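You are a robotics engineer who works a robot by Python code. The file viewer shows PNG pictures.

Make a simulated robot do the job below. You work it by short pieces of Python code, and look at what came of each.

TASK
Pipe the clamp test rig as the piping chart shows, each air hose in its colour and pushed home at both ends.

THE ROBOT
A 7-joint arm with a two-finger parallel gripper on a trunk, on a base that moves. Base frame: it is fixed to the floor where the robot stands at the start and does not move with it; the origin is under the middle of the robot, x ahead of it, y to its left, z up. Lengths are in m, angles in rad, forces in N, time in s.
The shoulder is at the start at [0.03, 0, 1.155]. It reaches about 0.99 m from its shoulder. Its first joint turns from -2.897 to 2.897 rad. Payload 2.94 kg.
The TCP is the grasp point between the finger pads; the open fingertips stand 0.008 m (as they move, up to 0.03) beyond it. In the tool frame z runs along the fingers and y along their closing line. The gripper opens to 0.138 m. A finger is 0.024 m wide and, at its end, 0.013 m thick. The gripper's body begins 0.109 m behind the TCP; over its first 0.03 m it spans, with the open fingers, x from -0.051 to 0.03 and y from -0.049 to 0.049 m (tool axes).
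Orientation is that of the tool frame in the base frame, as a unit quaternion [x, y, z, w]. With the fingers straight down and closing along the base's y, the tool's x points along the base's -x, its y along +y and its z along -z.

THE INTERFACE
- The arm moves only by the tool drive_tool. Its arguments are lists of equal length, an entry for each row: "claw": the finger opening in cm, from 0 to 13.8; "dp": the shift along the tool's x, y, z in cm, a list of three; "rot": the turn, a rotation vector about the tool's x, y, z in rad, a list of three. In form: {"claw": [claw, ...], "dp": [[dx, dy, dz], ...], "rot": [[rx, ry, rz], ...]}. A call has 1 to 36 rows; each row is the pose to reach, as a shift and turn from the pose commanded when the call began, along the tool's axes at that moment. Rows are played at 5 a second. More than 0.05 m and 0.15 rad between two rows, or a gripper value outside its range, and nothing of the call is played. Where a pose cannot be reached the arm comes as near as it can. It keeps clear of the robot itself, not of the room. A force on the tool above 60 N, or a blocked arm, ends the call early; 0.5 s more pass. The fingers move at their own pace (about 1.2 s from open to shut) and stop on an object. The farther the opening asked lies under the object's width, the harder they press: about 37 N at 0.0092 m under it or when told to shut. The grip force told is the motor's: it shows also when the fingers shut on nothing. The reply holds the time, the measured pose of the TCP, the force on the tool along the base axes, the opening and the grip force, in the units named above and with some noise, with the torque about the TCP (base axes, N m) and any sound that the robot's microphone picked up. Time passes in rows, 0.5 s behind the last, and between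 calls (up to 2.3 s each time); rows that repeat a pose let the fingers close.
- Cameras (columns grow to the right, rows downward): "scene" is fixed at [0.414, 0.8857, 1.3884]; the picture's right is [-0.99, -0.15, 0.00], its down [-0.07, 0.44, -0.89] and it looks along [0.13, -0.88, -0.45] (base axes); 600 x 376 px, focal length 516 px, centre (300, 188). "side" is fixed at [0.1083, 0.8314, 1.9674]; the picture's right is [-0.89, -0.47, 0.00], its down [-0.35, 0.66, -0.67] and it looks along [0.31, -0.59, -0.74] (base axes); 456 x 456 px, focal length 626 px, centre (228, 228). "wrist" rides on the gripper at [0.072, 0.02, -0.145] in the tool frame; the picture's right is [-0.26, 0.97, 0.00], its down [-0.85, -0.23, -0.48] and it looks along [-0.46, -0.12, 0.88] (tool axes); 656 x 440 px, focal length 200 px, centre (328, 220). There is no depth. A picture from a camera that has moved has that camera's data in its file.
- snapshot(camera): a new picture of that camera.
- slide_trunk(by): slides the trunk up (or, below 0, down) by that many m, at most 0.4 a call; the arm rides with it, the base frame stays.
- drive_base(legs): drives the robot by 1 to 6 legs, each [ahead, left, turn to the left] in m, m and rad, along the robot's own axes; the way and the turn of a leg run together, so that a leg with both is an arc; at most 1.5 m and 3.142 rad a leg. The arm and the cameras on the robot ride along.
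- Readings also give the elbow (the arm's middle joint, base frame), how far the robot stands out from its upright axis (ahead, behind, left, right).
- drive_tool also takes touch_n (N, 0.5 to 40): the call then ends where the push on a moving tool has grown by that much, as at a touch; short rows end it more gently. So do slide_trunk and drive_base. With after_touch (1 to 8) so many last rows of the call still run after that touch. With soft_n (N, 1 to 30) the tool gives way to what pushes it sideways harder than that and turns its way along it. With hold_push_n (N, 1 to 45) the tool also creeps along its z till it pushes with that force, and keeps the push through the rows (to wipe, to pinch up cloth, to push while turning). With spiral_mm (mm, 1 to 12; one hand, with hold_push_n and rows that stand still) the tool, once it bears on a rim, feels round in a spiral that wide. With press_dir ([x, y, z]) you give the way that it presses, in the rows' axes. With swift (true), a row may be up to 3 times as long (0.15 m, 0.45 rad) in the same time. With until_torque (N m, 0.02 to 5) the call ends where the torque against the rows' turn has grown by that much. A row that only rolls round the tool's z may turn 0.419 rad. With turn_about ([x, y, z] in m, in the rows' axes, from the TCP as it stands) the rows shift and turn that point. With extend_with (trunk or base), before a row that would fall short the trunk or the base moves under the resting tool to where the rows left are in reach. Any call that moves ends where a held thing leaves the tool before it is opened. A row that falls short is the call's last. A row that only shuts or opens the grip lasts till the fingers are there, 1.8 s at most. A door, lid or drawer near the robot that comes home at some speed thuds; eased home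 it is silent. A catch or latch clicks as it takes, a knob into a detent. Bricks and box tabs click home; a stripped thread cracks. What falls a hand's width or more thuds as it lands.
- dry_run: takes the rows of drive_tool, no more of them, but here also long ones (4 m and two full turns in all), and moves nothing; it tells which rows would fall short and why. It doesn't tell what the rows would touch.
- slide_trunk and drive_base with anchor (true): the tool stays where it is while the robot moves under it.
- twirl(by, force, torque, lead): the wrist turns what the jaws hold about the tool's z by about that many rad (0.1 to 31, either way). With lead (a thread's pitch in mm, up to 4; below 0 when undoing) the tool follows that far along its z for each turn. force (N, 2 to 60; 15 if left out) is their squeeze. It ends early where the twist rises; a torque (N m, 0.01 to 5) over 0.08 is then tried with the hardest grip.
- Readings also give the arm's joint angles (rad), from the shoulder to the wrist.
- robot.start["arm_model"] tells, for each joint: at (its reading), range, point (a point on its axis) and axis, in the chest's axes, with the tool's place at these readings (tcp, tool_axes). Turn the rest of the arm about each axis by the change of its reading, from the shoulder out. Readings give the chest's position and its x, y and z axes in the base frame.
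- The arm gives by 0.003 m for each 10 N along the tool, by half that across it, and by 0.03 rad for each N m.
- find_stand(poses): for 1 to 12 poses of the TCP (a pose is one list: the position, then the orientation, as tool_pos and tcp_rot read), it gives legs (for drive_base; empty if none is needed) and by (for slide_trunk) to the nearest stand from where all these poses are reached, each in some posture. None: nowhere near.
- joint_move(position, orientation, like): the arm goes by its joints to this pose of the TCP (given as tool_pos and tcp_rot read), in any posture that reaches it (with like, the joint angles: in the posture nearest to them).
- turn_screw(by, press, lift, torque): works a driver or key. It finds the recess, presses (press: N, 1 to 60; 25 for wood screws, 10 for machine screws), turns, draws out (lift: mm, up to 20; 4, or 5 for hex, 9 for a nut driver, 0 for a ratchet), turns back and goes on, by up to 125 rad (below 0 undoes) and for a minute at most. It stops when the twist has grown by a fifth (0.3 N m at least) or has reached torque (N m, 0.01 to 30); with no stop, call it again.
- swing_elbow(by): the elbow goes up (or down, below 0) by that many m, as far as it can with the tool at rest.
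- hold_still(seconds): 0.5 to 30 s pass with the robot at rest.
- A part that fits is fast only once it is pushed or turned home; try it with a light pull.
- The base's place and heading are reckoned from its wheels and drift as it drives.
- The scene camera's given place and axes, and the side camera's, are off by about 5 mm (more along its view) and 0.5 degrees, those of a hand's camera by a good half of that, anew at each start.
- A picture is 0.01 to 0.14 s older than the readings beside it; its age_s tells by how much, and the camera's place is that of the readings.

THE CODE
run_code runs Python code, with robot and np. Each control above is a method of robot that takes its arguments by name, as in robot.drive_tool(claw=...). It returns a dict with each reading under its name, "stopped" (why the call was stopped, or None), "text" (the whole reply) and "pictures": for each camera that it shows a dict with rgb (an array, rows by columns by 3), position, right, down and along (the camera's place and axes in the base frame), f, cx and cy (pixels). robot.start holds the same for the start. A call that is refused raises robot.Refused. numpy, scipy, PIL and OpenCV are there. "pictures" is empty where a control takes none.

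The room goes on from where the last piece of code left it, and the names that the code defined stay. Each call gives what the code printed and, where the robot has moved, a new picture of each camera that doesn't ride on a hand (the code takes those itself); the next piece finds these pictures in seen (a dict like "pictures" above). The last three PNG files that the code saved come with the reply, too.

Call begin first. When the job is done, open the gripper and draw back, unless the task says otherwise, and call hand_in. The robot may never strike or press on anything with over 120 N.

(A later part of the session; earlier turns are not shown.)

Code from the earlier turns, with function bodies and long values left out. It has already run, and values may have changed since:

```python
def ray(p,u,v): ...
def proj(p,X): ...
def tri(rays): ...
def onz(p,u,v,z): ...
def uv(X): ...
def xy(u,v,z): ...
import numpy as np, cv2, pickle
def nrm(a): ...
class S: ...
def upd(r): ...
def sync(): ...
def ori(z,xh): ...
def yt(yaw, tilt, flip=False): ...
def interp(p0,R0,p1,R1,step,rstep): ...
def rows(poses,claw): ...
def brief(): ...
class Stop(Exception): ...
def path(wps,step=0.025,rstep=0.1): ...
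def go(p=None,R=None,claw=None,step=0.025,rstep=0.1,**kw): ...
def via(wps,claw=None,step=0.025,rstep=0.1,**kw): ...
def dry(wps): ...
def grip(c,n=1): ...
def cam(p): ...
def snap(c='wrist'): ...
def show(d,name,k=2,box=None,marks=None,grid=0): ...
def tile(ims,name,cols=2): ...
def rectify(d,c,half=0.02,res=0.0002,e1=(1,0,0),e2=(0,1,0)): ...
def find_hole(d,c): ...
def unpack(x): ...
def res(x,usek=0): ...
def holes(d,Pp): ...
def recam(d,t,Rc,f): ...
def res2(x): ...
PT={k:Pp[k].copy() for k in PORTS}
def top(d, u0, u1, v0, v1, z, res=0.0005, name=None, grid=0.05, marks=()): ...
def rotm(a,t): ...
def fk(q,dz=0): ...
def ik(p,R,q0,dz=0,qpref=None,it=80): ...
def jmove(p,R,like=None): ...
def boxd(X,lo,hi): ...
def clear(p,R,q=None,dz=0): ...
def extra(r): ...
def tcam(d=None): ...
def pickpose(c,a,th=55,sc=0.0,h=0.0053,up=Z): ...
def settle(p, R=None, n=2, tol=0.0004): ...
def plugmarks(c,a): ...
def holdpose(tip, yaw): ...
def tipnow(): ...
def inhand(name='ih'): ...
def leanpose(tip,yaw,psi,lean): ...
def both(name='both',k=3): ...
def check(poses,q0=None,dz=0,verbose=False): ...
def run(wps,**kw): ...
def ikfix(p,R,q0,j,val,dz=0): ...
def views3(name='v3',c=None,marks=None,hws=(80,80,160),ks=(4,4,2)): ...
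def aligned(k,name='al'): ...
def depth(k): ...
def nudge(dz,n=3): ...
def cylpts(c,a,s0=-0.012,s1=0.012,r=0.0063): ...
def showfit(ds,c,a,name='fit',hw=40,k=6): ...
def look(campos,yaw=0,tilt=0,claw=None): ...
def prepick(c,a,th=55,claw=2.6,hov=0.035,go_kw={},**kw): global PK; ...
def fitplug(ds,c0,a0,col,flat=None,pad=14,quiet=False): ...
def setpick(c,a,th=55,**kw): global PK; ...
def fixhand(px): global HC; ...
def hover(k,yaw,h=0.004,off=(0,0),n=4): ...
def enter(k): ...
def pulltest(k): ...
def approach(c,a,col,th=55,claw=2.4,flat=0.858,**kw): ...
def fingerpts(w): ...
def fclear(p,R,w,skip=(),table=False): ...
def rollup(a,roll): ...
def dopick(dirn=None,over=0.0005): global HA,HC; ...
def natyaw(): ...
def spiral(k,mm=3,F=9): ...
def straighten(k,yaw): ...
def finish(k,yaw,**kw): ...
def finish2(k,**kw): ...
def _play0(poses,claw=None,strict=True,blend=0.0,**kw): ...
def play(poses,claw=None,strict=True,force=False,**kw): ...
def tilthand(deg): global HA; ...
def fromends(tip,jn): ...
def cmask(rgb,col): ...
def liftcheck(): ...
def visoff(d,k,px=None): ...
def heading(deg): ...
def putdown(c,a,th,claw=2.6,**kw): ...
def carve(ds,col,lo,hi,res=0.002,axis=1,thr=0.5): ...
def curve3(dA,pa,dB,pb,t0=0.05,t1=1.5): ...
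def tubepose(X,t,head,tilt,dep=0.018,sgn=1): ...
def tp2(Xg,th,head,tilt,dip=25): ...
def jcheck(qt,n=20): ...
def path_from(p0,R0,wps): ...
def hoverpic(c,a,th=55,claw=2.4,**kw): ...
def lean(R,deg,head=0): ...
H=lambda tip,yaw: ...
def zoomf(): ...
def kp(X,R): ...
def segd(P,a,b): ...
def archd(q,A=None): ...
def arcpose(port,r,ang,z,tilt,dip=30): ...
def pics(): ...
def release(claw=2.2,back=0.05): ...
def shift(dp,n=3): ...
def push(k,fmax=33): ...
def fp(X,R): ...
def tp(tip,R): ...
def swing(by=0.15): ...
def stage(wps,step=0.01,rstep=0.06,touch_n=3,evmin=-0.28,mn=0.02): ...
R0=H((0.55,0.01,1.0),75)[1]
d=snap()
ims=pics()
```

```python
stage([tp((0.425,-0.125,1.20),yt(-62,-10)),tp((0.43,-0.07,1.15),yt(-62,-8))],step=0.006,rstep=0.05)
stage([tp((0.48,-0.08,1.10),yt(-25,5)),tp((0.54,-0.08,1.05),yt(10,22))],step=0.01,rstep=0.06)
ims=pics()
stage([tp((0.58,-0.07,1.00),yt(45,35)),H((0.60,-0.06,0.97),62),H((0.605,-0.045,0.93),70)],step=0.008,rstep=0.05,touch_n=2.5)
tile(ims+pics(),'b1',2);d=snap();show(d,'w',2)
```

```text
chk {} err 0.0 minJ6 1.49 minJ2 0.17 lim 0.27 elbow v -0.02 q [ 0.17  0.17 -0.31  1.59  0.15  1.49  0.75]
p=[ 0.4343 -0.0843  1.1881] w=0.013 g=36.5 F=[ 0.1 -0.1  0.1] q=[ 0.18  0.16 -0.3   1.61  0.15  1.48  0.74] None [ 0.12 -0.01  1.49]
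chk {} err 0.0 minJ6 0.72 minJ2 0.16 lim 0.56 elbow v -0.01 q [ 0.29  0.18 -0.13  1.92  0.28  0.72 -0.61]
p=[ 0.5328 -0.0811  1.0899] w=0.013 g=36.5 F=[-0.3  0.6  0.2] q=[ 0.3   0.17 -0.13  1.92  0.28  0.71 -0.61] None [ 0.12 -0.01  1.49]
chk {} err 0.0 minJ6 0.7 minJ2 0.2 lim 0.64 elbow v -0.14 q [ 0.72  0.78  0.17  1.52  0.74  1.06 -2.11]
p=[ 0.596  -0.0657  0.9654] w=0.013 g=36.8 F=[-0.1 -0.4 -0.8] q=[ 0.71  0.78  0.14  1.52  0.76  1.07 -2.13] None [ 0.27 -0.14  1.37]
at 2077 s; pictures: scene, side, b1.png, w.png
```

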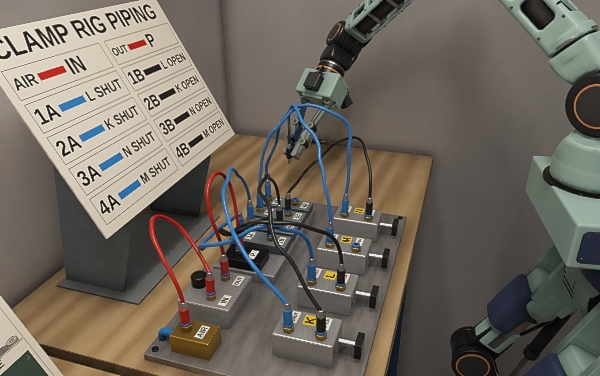

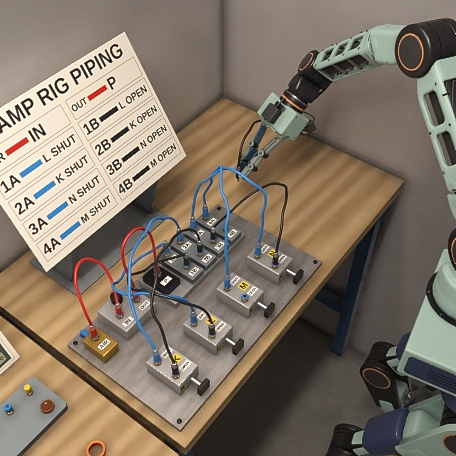

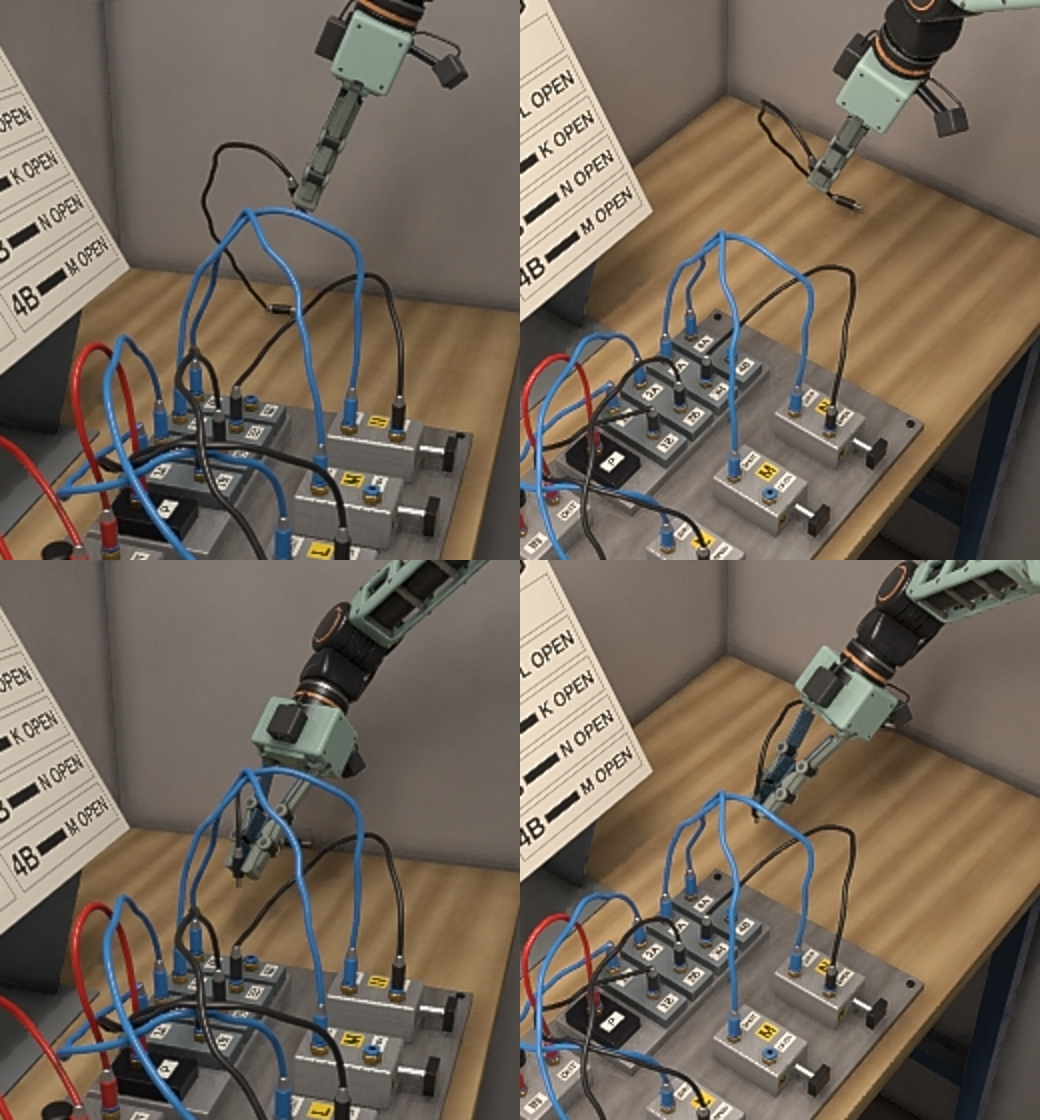

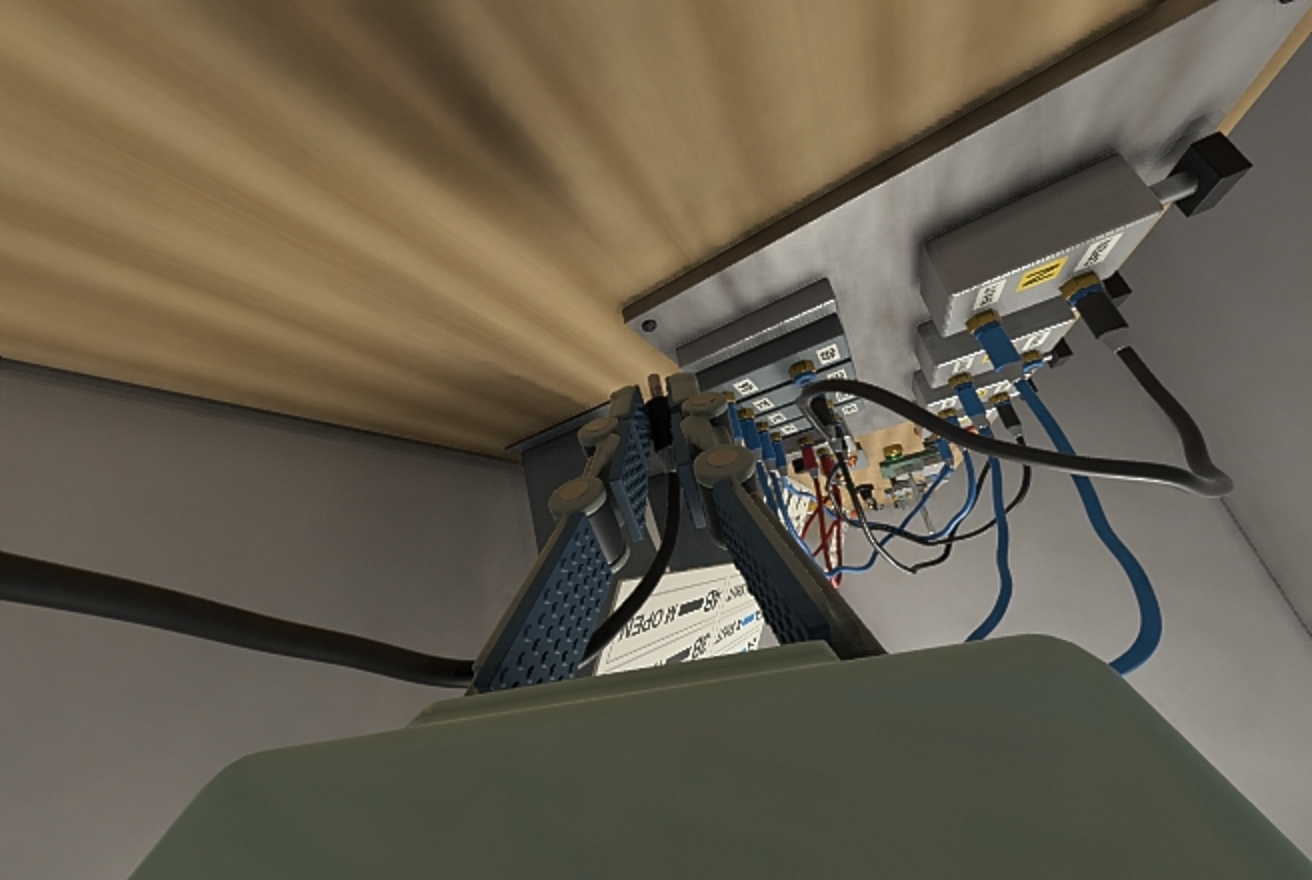

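```python
stage([H((0.605,-0.01,0.89),72),H((0.60,0.024,0.884),73)],step=0.005,touch_n=2.5,mn=0.0)
i1=show(snap(),None,2,(200,80,560,330))
stage([H((0.57,0.026,0.884),73)],step=0.004,touch_n=2.5,mn=0.0)
i2=show(snap(),None,2,(200,80,560,330))
stage([H((0.548,0.027,0.884),73)],step=0.004,touch_n=2.5,mn=0.0)
s=snap('scene');q=proj(s,tipnow())
tile([i1,i2,show(snap(),None,2,(200,80,560,330)),show(s,None,6,(q[0]-50,q[1]-65,q[0]+70,q[1]+18))],'w');both('b1',2)
```

```text
chk {'rig': 0.056} err 0.0 minJ6 0.93 minJ2 0.8 lim 0.82 elbow v -0.13 q [ 0.64  0.83  0.2   1.61  0.8   0.93 -2.18]
p=[0.594  0.005  0.9179] w=0.013 g=36.6 F=[-0.5 -0.7  0.2] q=[ 0.64  0.83  0.21  1.61  0.79  0.92 -2.18] None [ 0.29 -0.12  1.36]
chk {'rig': 0.054} err 0.0 minJ6 0.89 minJ2 0.77 lim 0.77 elbow v -0.12 q [ 0.68  0.77  0.22  1.73  0.82  0.89 -2.24]
p=[0.5635 0.0061 0.9179] w=0.013 g=36.6 F=[-0.2 -0.5 -0.1] q=[ 0.69  0.78  0.23  1.74  0.82  0.88 -2.24] None [ 0.27 -0.13  1.37]
chk {'rig': 0.053} err 0.0 minJ6 0.86 minJ2 0.74 lim 0.72 elbow v -0.13 q [ 0.71  0.74  0.24  1.82  0.83  0.86 -2.28]
p=[0.5412 0.0057 0.9184] w=0.013 g=36.9 F=[-0.4 -0.4 -1.8] q=[ 0.7   0.74  0.22  1.82  0.85  0.87 -2.3 ] None [ 0.26 -0.13  1.38]
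at 2085 s; pictures: scene, side, w.png, b1.png
```

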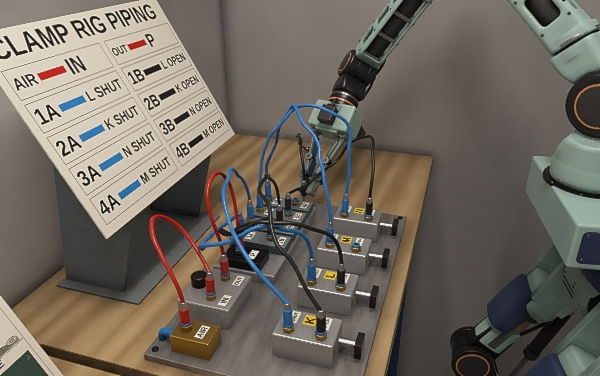

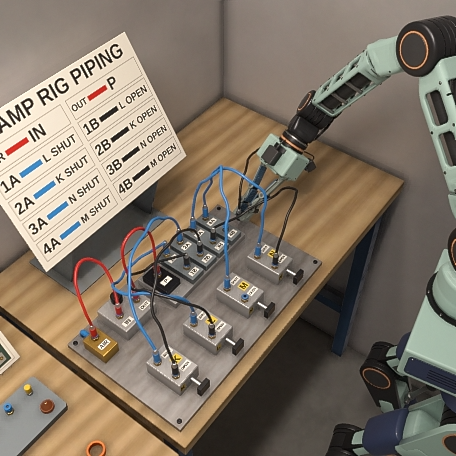

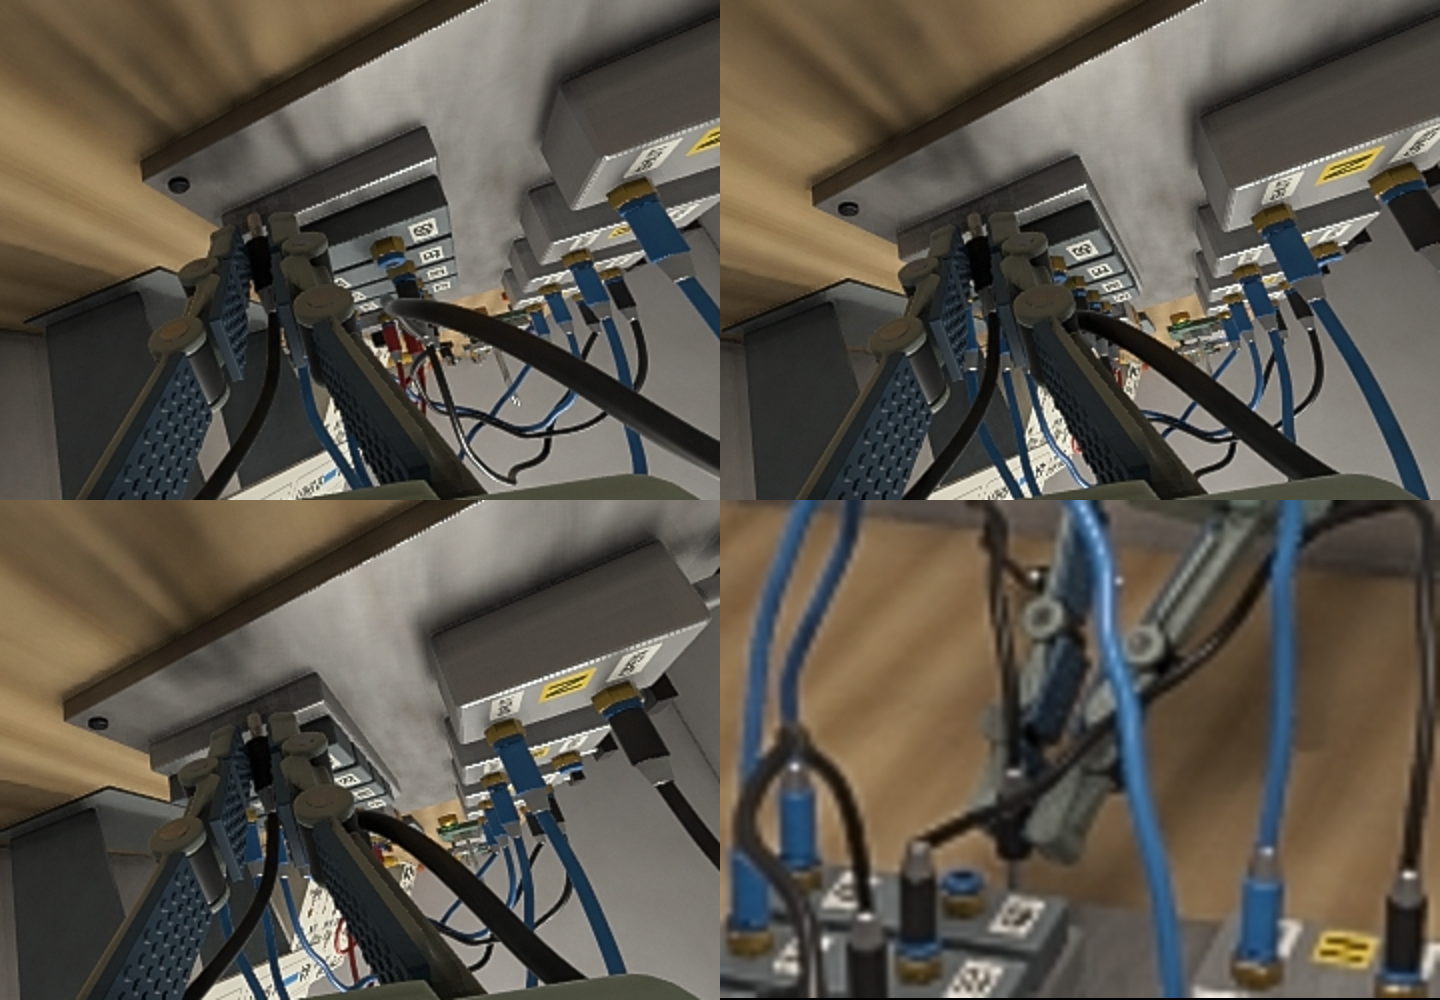

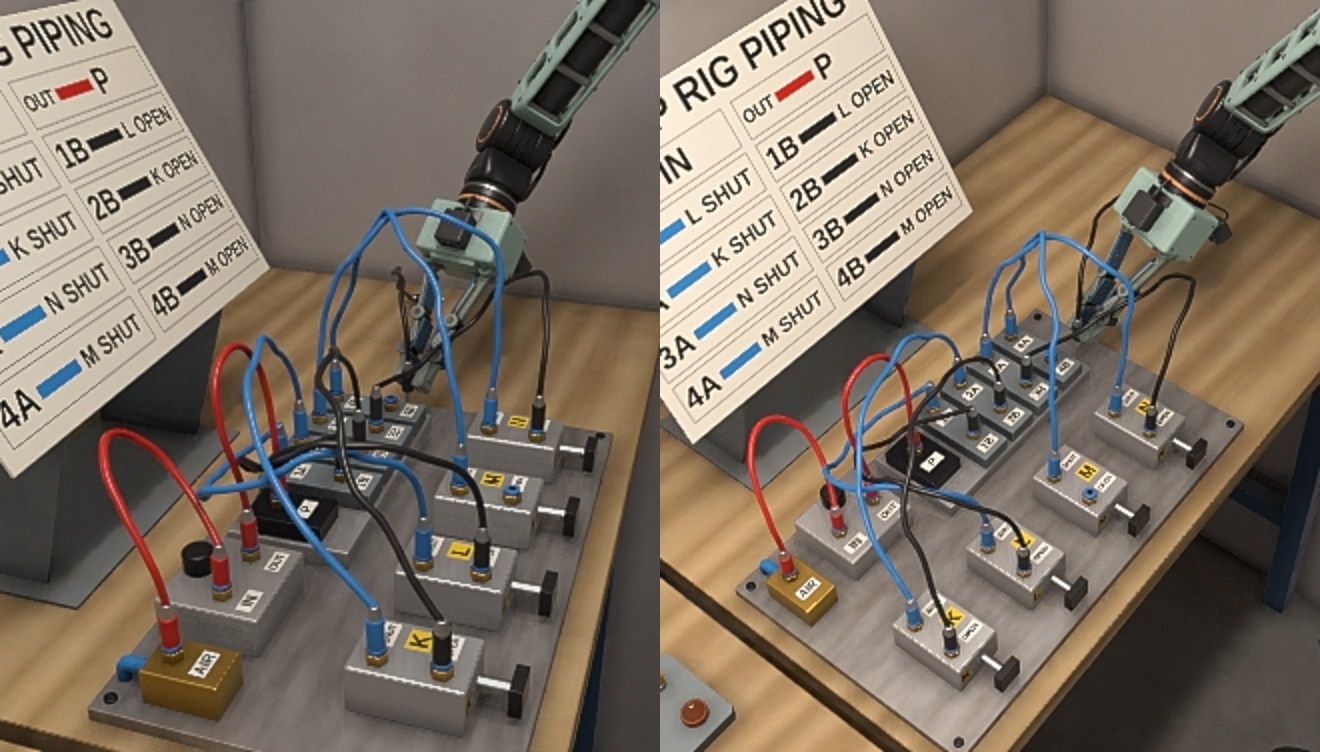

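```python
yaw=74
stage([H((0.549,0.042,0.903),yaw),H((0.550,0.057,0.918),yaw)],step=0.004,touch_n=2.5,mn=0.0)
i1=show(snap(),None,2,(200,80,560,330))
stage([H(PT['4B']+[0,0,0.008],yaw)],step=0.004,touch_n=2.5,mn=0.0)
d=aligned('4B');tile([i1,show(d,None,2,(200,80,560,330))],'w');both('b1',2);e=visoff(d,'4B');print(depth('4B'))
```

```text
chk {'rig': 0.053} err 0.0 minJ6 0.89 minJ2 0.65 lim 0.73 elbow v -0.11 q [ 0.64  0.65  0.23  1.83  0.84  0.89 -2.21]
p=[0.5428 0.0375 0.9517] w=0.013 g=37.1 F=[-0.1  0.2  0. ] q=[ 0.65  0.66  0.23  1.84  0.84  0.88 -2.22] None [ 0.25 -0.1   1.4 ]
chk {'rig': 0.052} err 0.0 minJ6 0.86 minJ2 0.65 lim 0.72 elbow v -0.1 q [ 0.62  0.65  0.25  1.85  0.85  0.86 -2.2 ]
p=[0.5448 0.0531 0.9527] w=0.013 g=36.3 F=[-1.  -1.8 -0.3] q=[ 0.63  0.65  0.25  1.85  0.86  0.85 -2.21] None [ 0.25 -0.1   1.41]
hole contrast 59.0
vis offset mm [-0.1 -1.3]
tip-port [-1.3 -2.2  5.8] mm axis [0.1 0.1] F=[-1.  -1.8 -0.3]
at 2093 s; pictures: scene, side, al.png, w.png, b1.png
```

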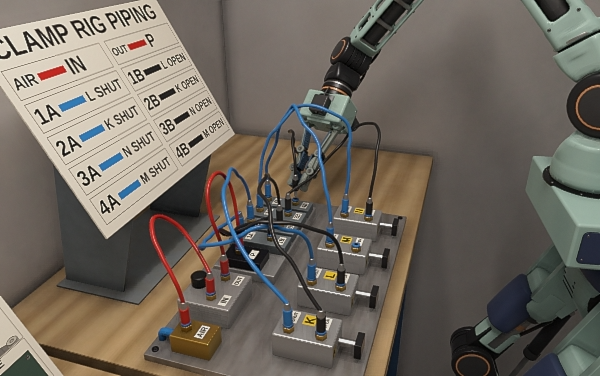

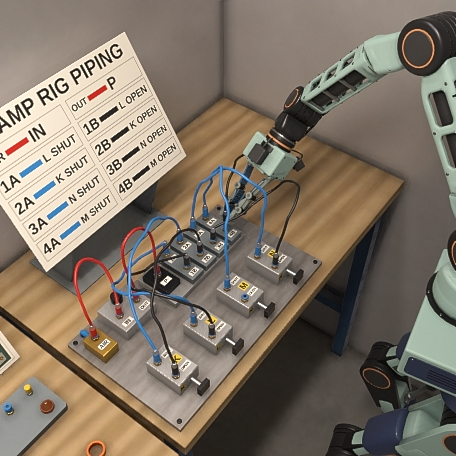

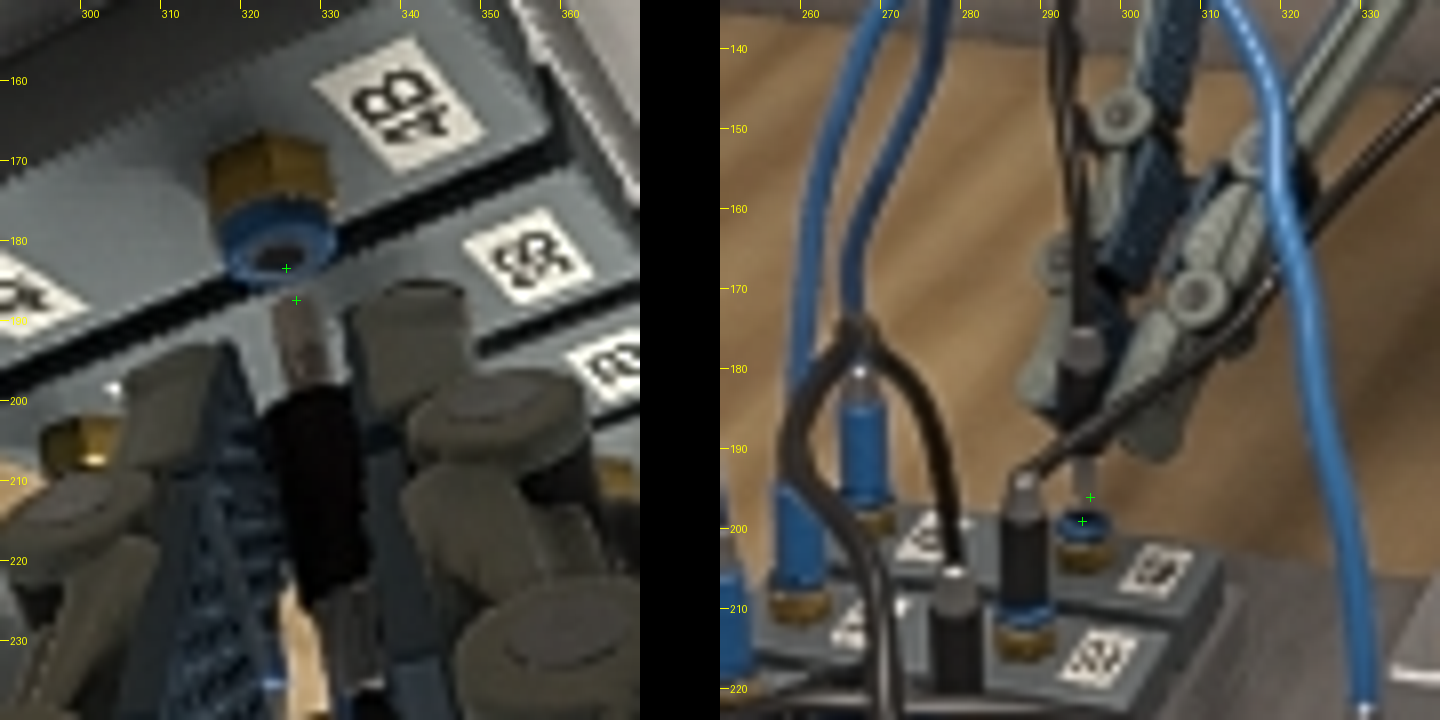

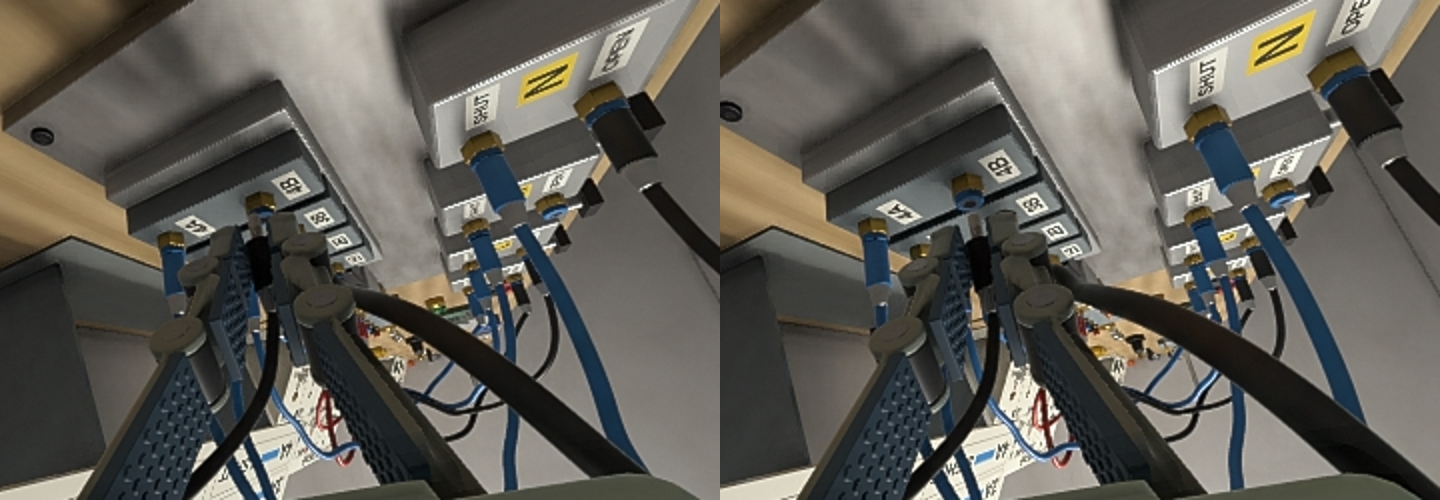

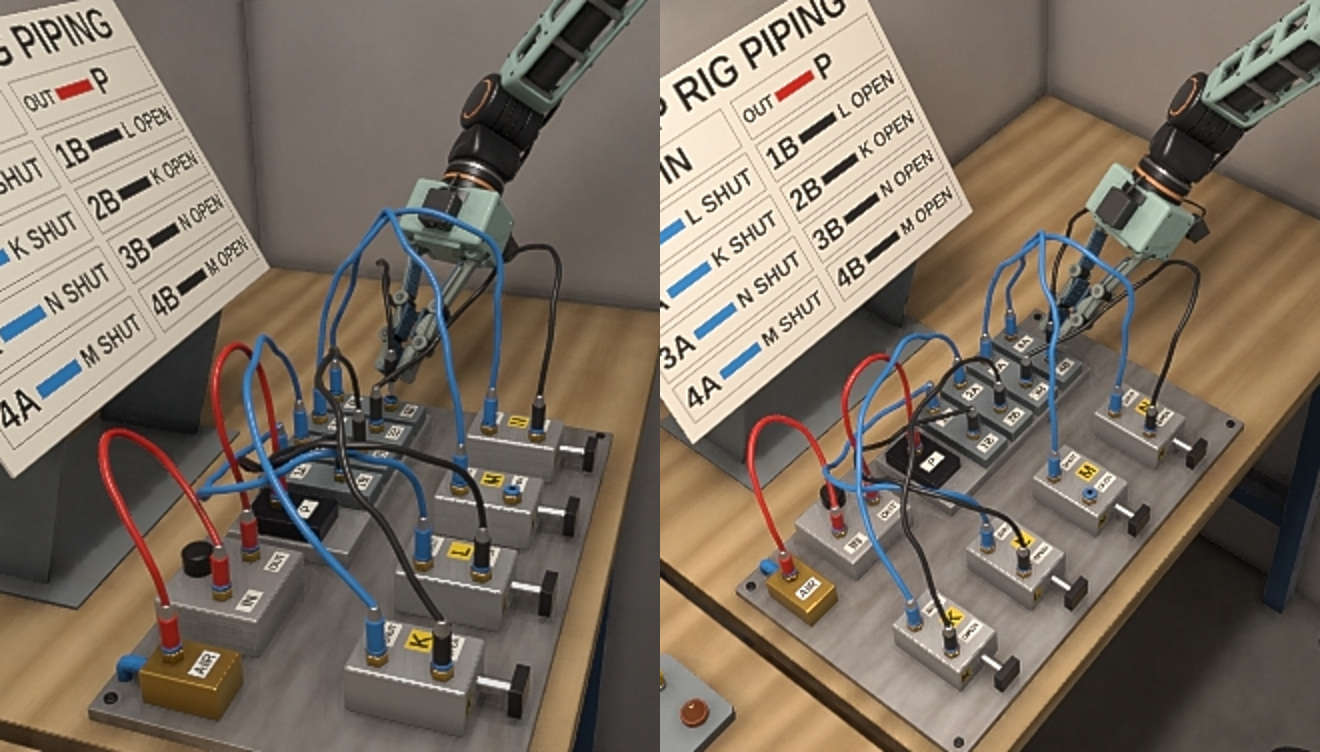

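```python
hover('4B',yaw,off=(0.0,-0.0003)); ok=finish('4B',yaw,claw=2.0,back=0.02); print(ok,brief())
d=snap();show(d,'w',2);both('b1',2)
```

```text
hover tip-port [ 1. -0.  4.] mm axis [0.2 0.1] F=[-0.4 -0.2 -1.1]
enter tip-port [-0.2  0.2 -0.5] mm axis [0.1 0.1] F=[ 0.2 -0.3  0.7]
ON RIM
spiral tip-port [-0.  -2.  -9.1] mm axis [0.7 0.9] F=[-1.9 -0.8  1.1] the tool went since the first touch: [-0.0023, -0.0017, -0.0086] | stopped in row 3: it sank and bears again, or is held from two sides; the commanded pose is now the measured one stopped in row 3: it sank and bears again, or is held from two sides; the commanded pose is now the measured one
straight tip-port [-1.7 -1.9 -8.9] mm axis [ 0.  -0.1] F=[-1.6  0.   0.3]
   tip-port [ -0.9  -1.3 -10.6] mm axis [0.5 0.5] F=[-0.5 -1.5 13.6] [-1.3 -2.  14.4] 
   tip-port [ -0.   -1.1 -12.6] mm axis [0.4 0.6] F=[-2.1 -0.4 11.9] [-1.  -0.7 12. ] heard: snap
bottom tip-port [ -0.5  -2.5 -13.6] mm axis [0.5 0.6] F=[-2.1 -1.  16.3] SNAP
pull [0.1, -1.51, -3.63] moved 0.0 
reseat tip-port [ -0.4  -2.5 -13.7] mm axis [0.6 0.6] F=[-0.1 -1.4 15.4] 
4B done
True p=[0.5418 0.0406 0.9446] w=0.0197 g=0.2 F=[ 0.6 -0.3  0.6] q=[ 0.67  0.67  0.26  1.85  0.84  0.86 -2.24]
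at 2116 s; pictures: scene, side, w.png, b1.png
```

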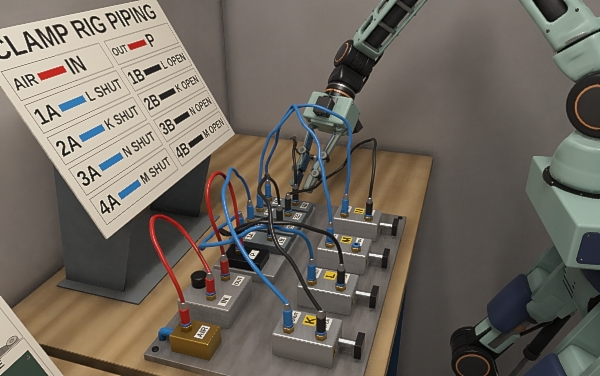

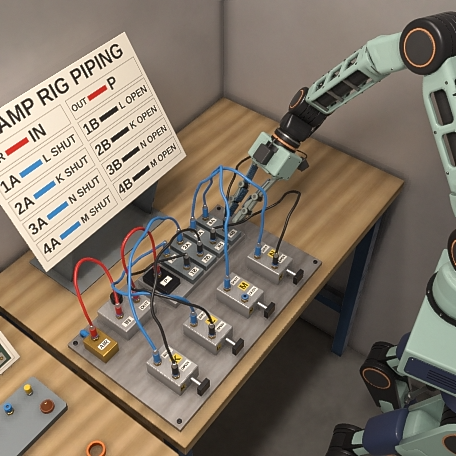

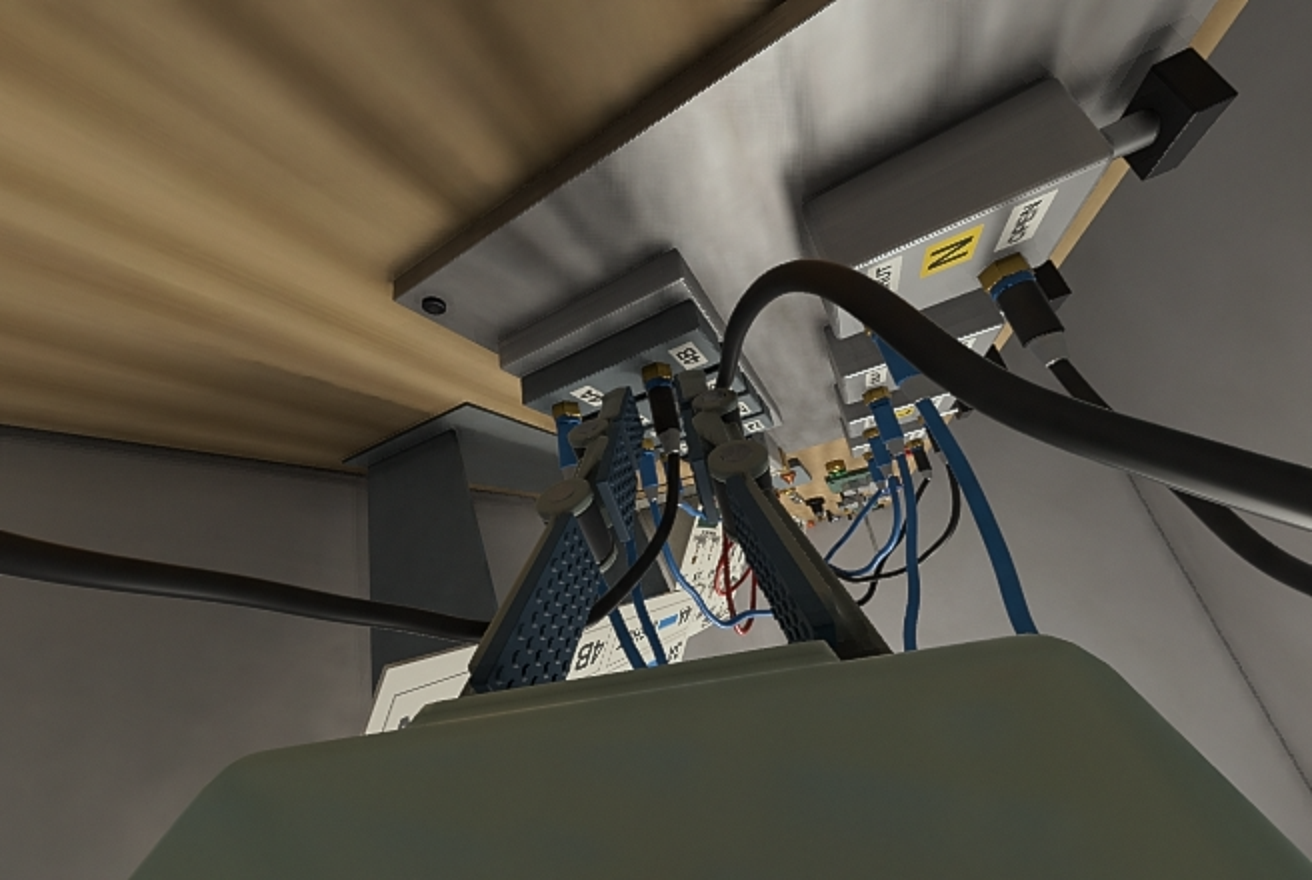

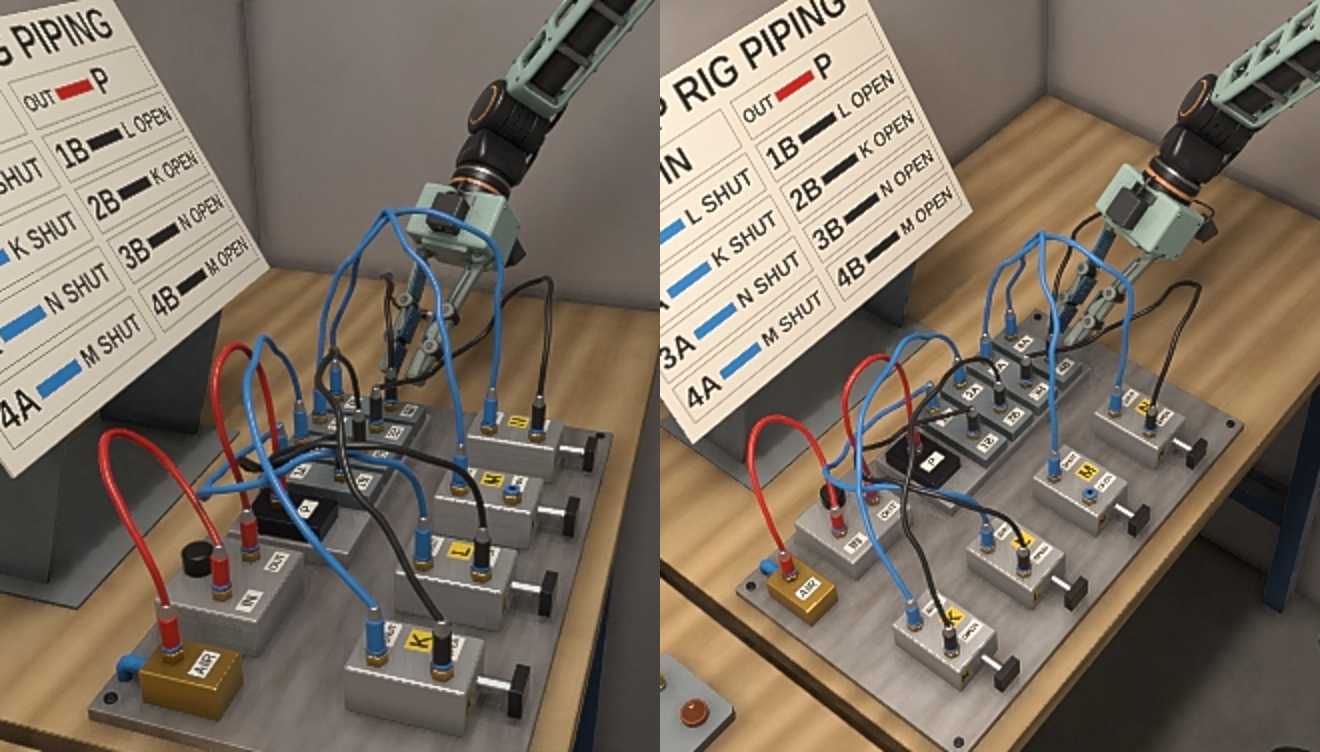

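```python
sync()
stage([(S.cp+[-0.015,-0.045,0.035],S.cR)],step=0.005,touch_n=2.5,mn=0.0)
i1=snap()
stage([(S.cp+[-0.015,-0.04,0.06],yt(70,32))],step=0.006,touch_n=2.5,mn=0.0)
tile([show(i1,None,1),show(snap(),None,1)],'w');both('b1',2)
```

```text
chk {} err 0.0 minJ6 0.89 minJ2 0.6 lim 0.71 elbow v -0.11 q [ 0.74  0.6   0.22  1.84  0.79  0.97 -2.23]
p=[ 0.5262 -0.0036  0.9809] w=0.0197 g=0.0 F=[0.5 0.2 0.3] q=[ 0.74  0.6   0.22  1.84  0.79  0.97 -2.22] None [ 0.23 -0.11  1.42]
chk {} err 0.0 minJ6 0.99 minJ2 0.41 lim 0.72 elbow v -0.1 q [ 0.67  0.41  0.12  1.83  0.61  1.03 -1.97]
p=[ 0.5107 -0.0446  1.0407] w=0.0197 g=0.0 F=[-0.1 -0.6  0.1] q=[ 0.67  0.4   0.13  1.83  0.6   1.03 -1.96] None [ 0.18 -0.08  1.46]
at 2122 s; pictures: scene, side, w.png, b1.png
```

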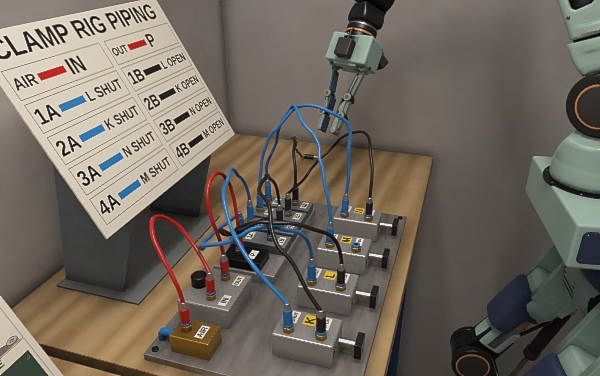

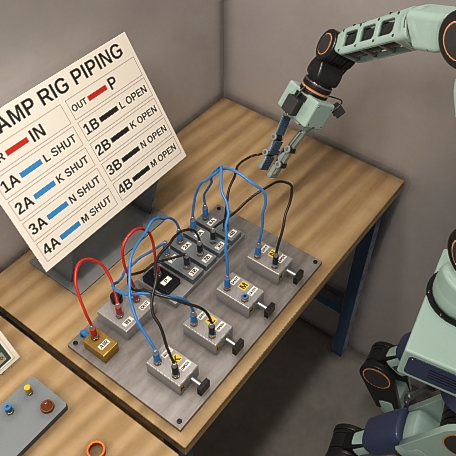

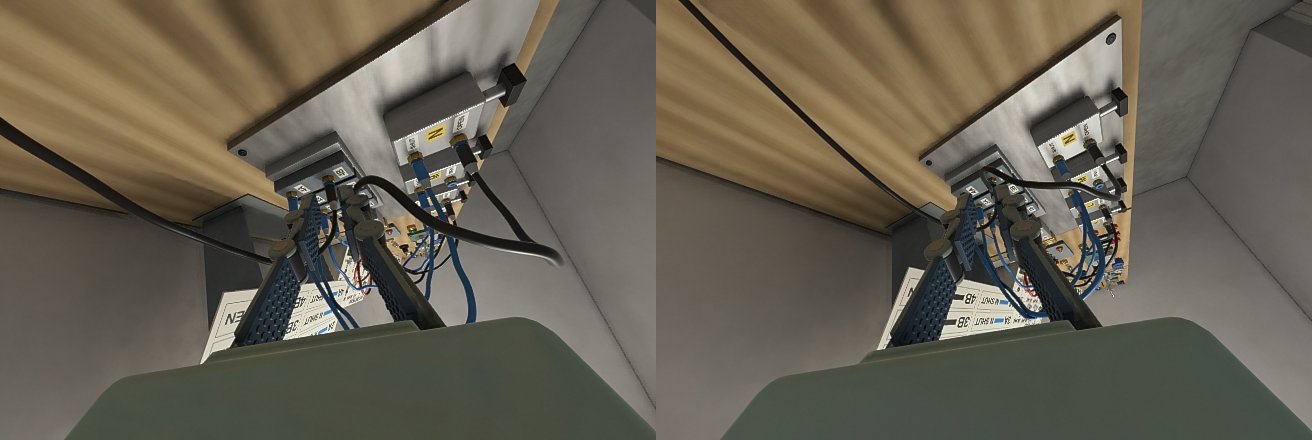

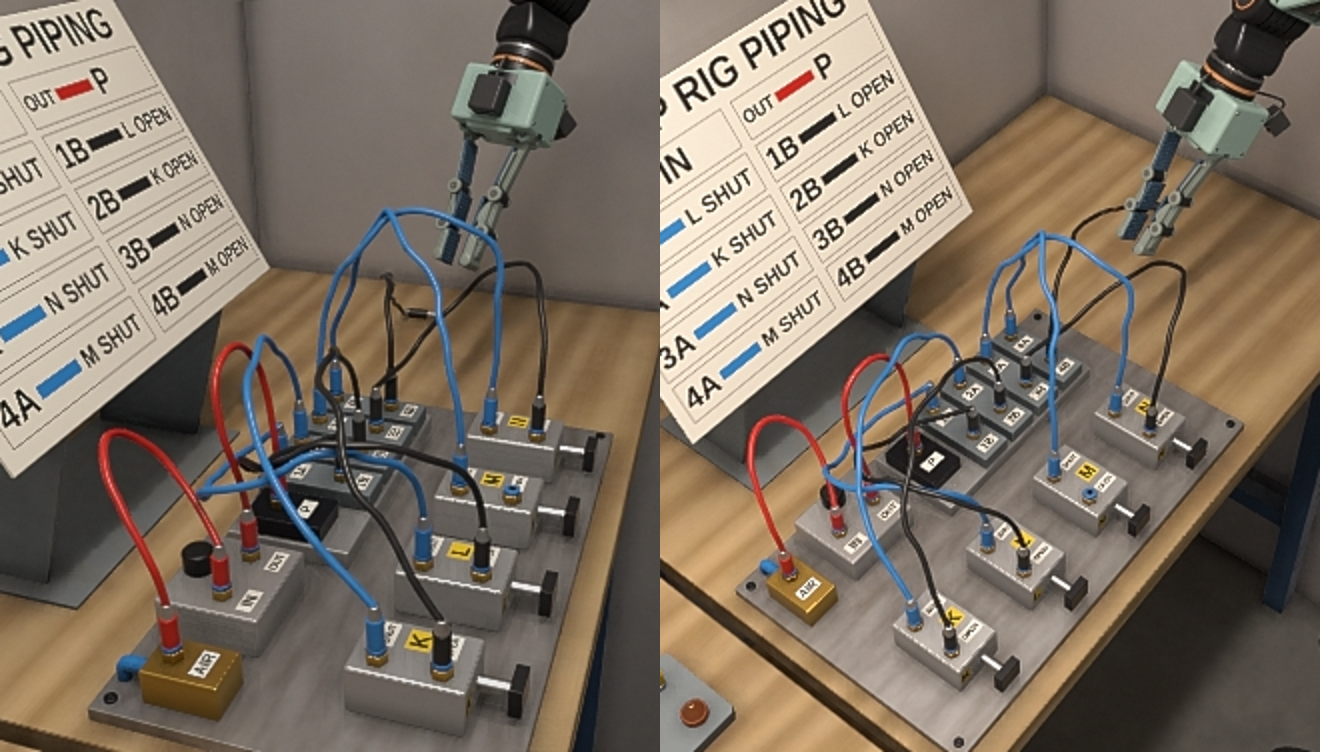

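```python
R=yt(10,0);p=np.array([0.50,-0.20,1.12])-R@S.HE[0]
stage([(np.array([0.50,-0.10,1.08]),yt(45,10)),(p+[-0.02,0,0.07],R),(p,R)],step=0.015,rstep=0.08)
go(claw=8);upd(robot.hold_still(seconds=0.5))
dA=snap();show(dA,'w',2);top(dA,0.40,0.80,-0.40,0.02,0.858,0.0005,'top')
```

```text
chk {} err 0.0 minJ6 0.99 minJ2 0.28 lim 0.73 elbow v -0.07 q [ 0.41  0.71 -0.2   1.38  0.15  1.07 -0.65]
p=[ 0.5705 -0.206   0.9808] w=0.0197 g=0.0 F=[ 0.6 -0.2 -0.6] q=[ 0.41  0.71 -0.19  1.36  0.14  1.08 -0.64] None [ 0.28 -0.06  1.39]
at 2135 s; pictures: scene, side, w.png, top.png
```

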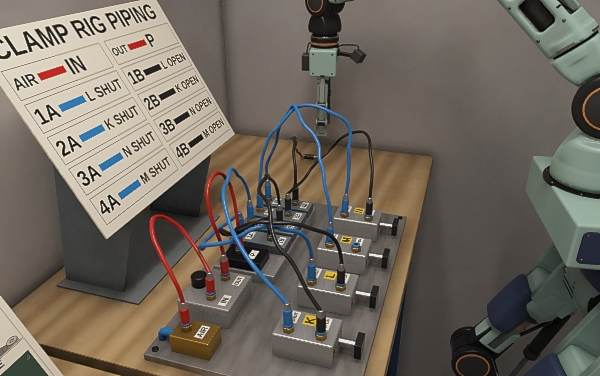

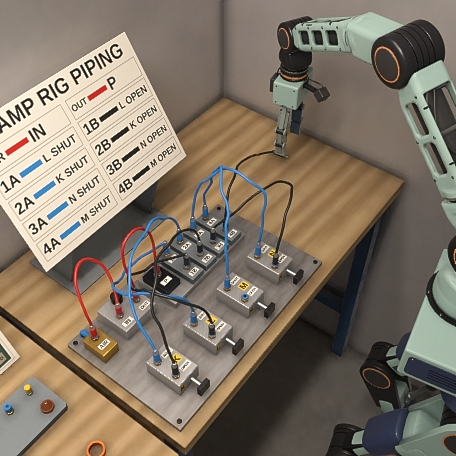

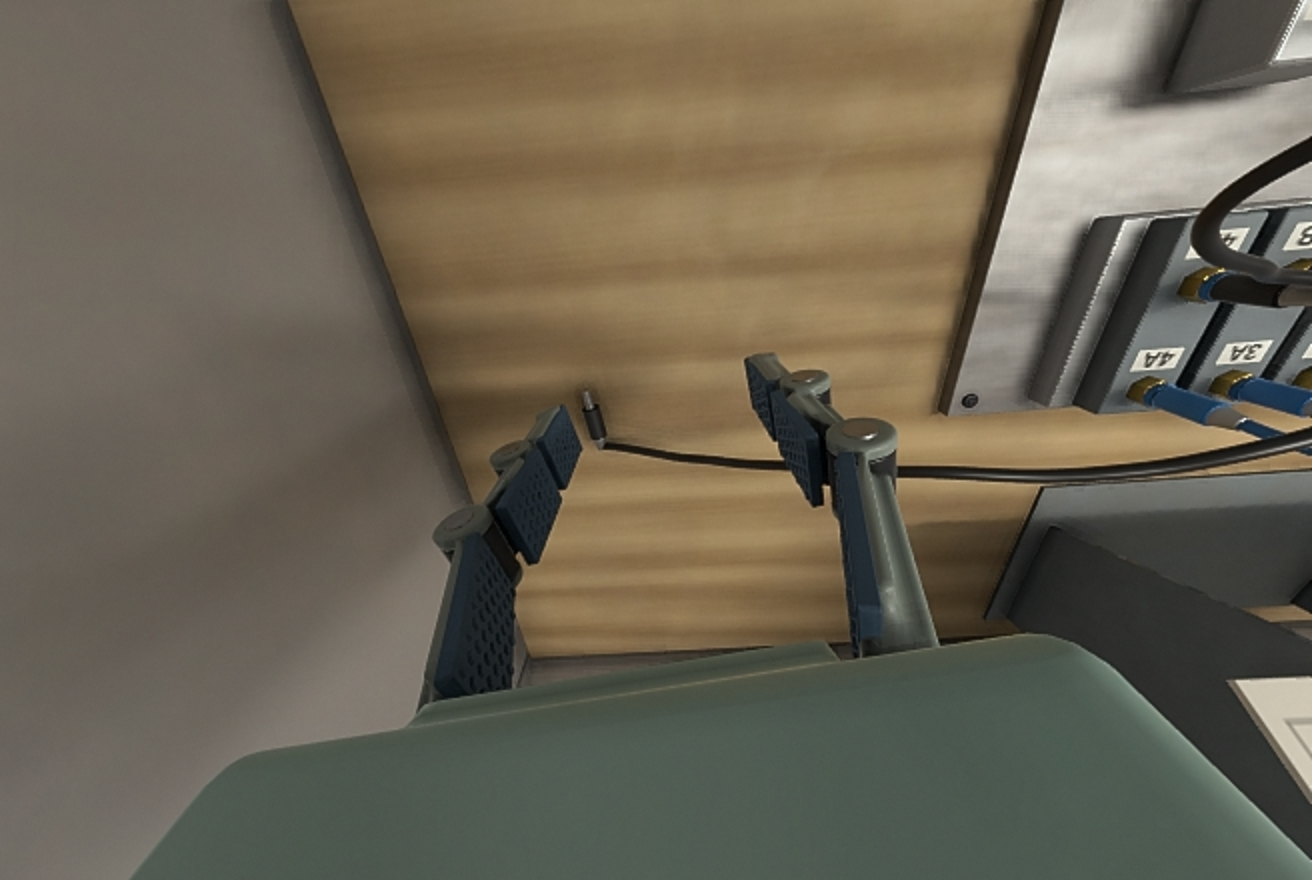

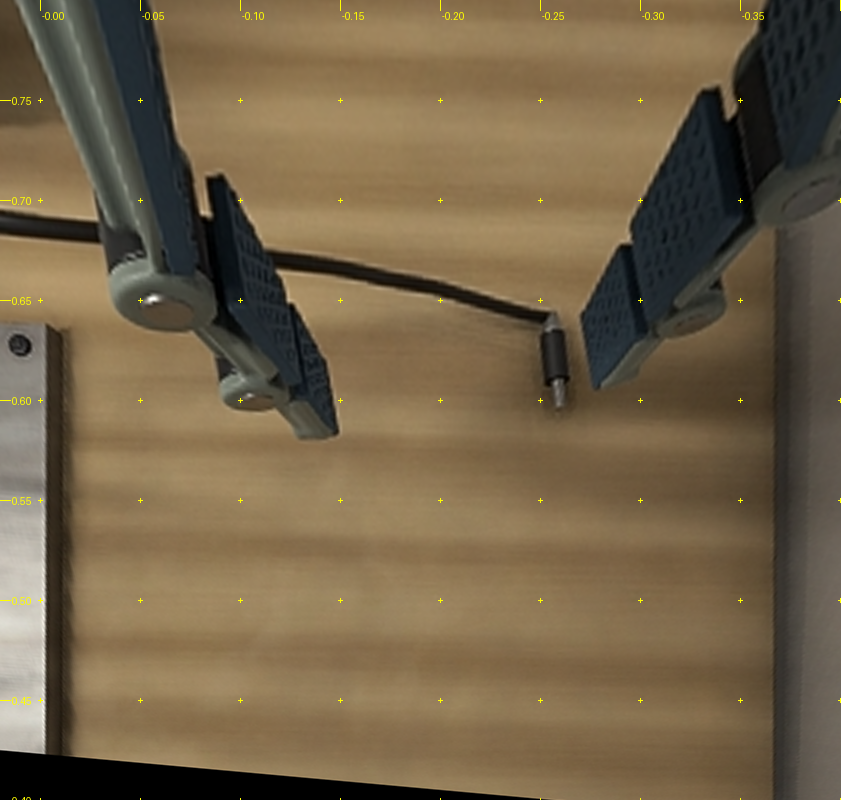

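```python
c,a=fromends((0.5965,-0.2595),(0.6435,-0.2555));print(c,np.rad2deg(np.arctan2(a[1],a[0])))
th=4
p,R=pickpose(c,a,th,sc=-0.008)
go(claw=2.4)
stage([(p+[0,0,0.05],R)],step=0.012,rstep=0.08,mn=0.01)
d=hoverpic(c,a,th,2.4,hov=0.022,go_kw=dict(step=0.008,touch_n=3,strict=False),sc=-0.008)
```

```text
[ 0.622  -0.2573  0.858 ] -175.1354855622395
chk {} err 0.0 minJ6 1.1 minJ2 0.78 lim 0.75 elbow v -0.1 q [ 0.47  1.03 -0.21  0.93  0.15  1.25 -0.57]
p=[ 0.6186 -0.2577  0.9295] w=0.0241 g=0.0 F=[ 0.2 -0.4  1.3] q=[ 0.47  1.02 -0.21  0.94  0.15  1.25 -0.56] None [ 0.34 -0.1   1.3 ]
p=[ 0.6183 -0.2588  0.9021] w=0.0241 g=0.0 F=[-0.7  0.9  0.5] q=[ 0.48  1.06 -0.2   0.96  0.15  1.2  -0.56]
at 2142 s; pictures: scene, side, pre.png
```

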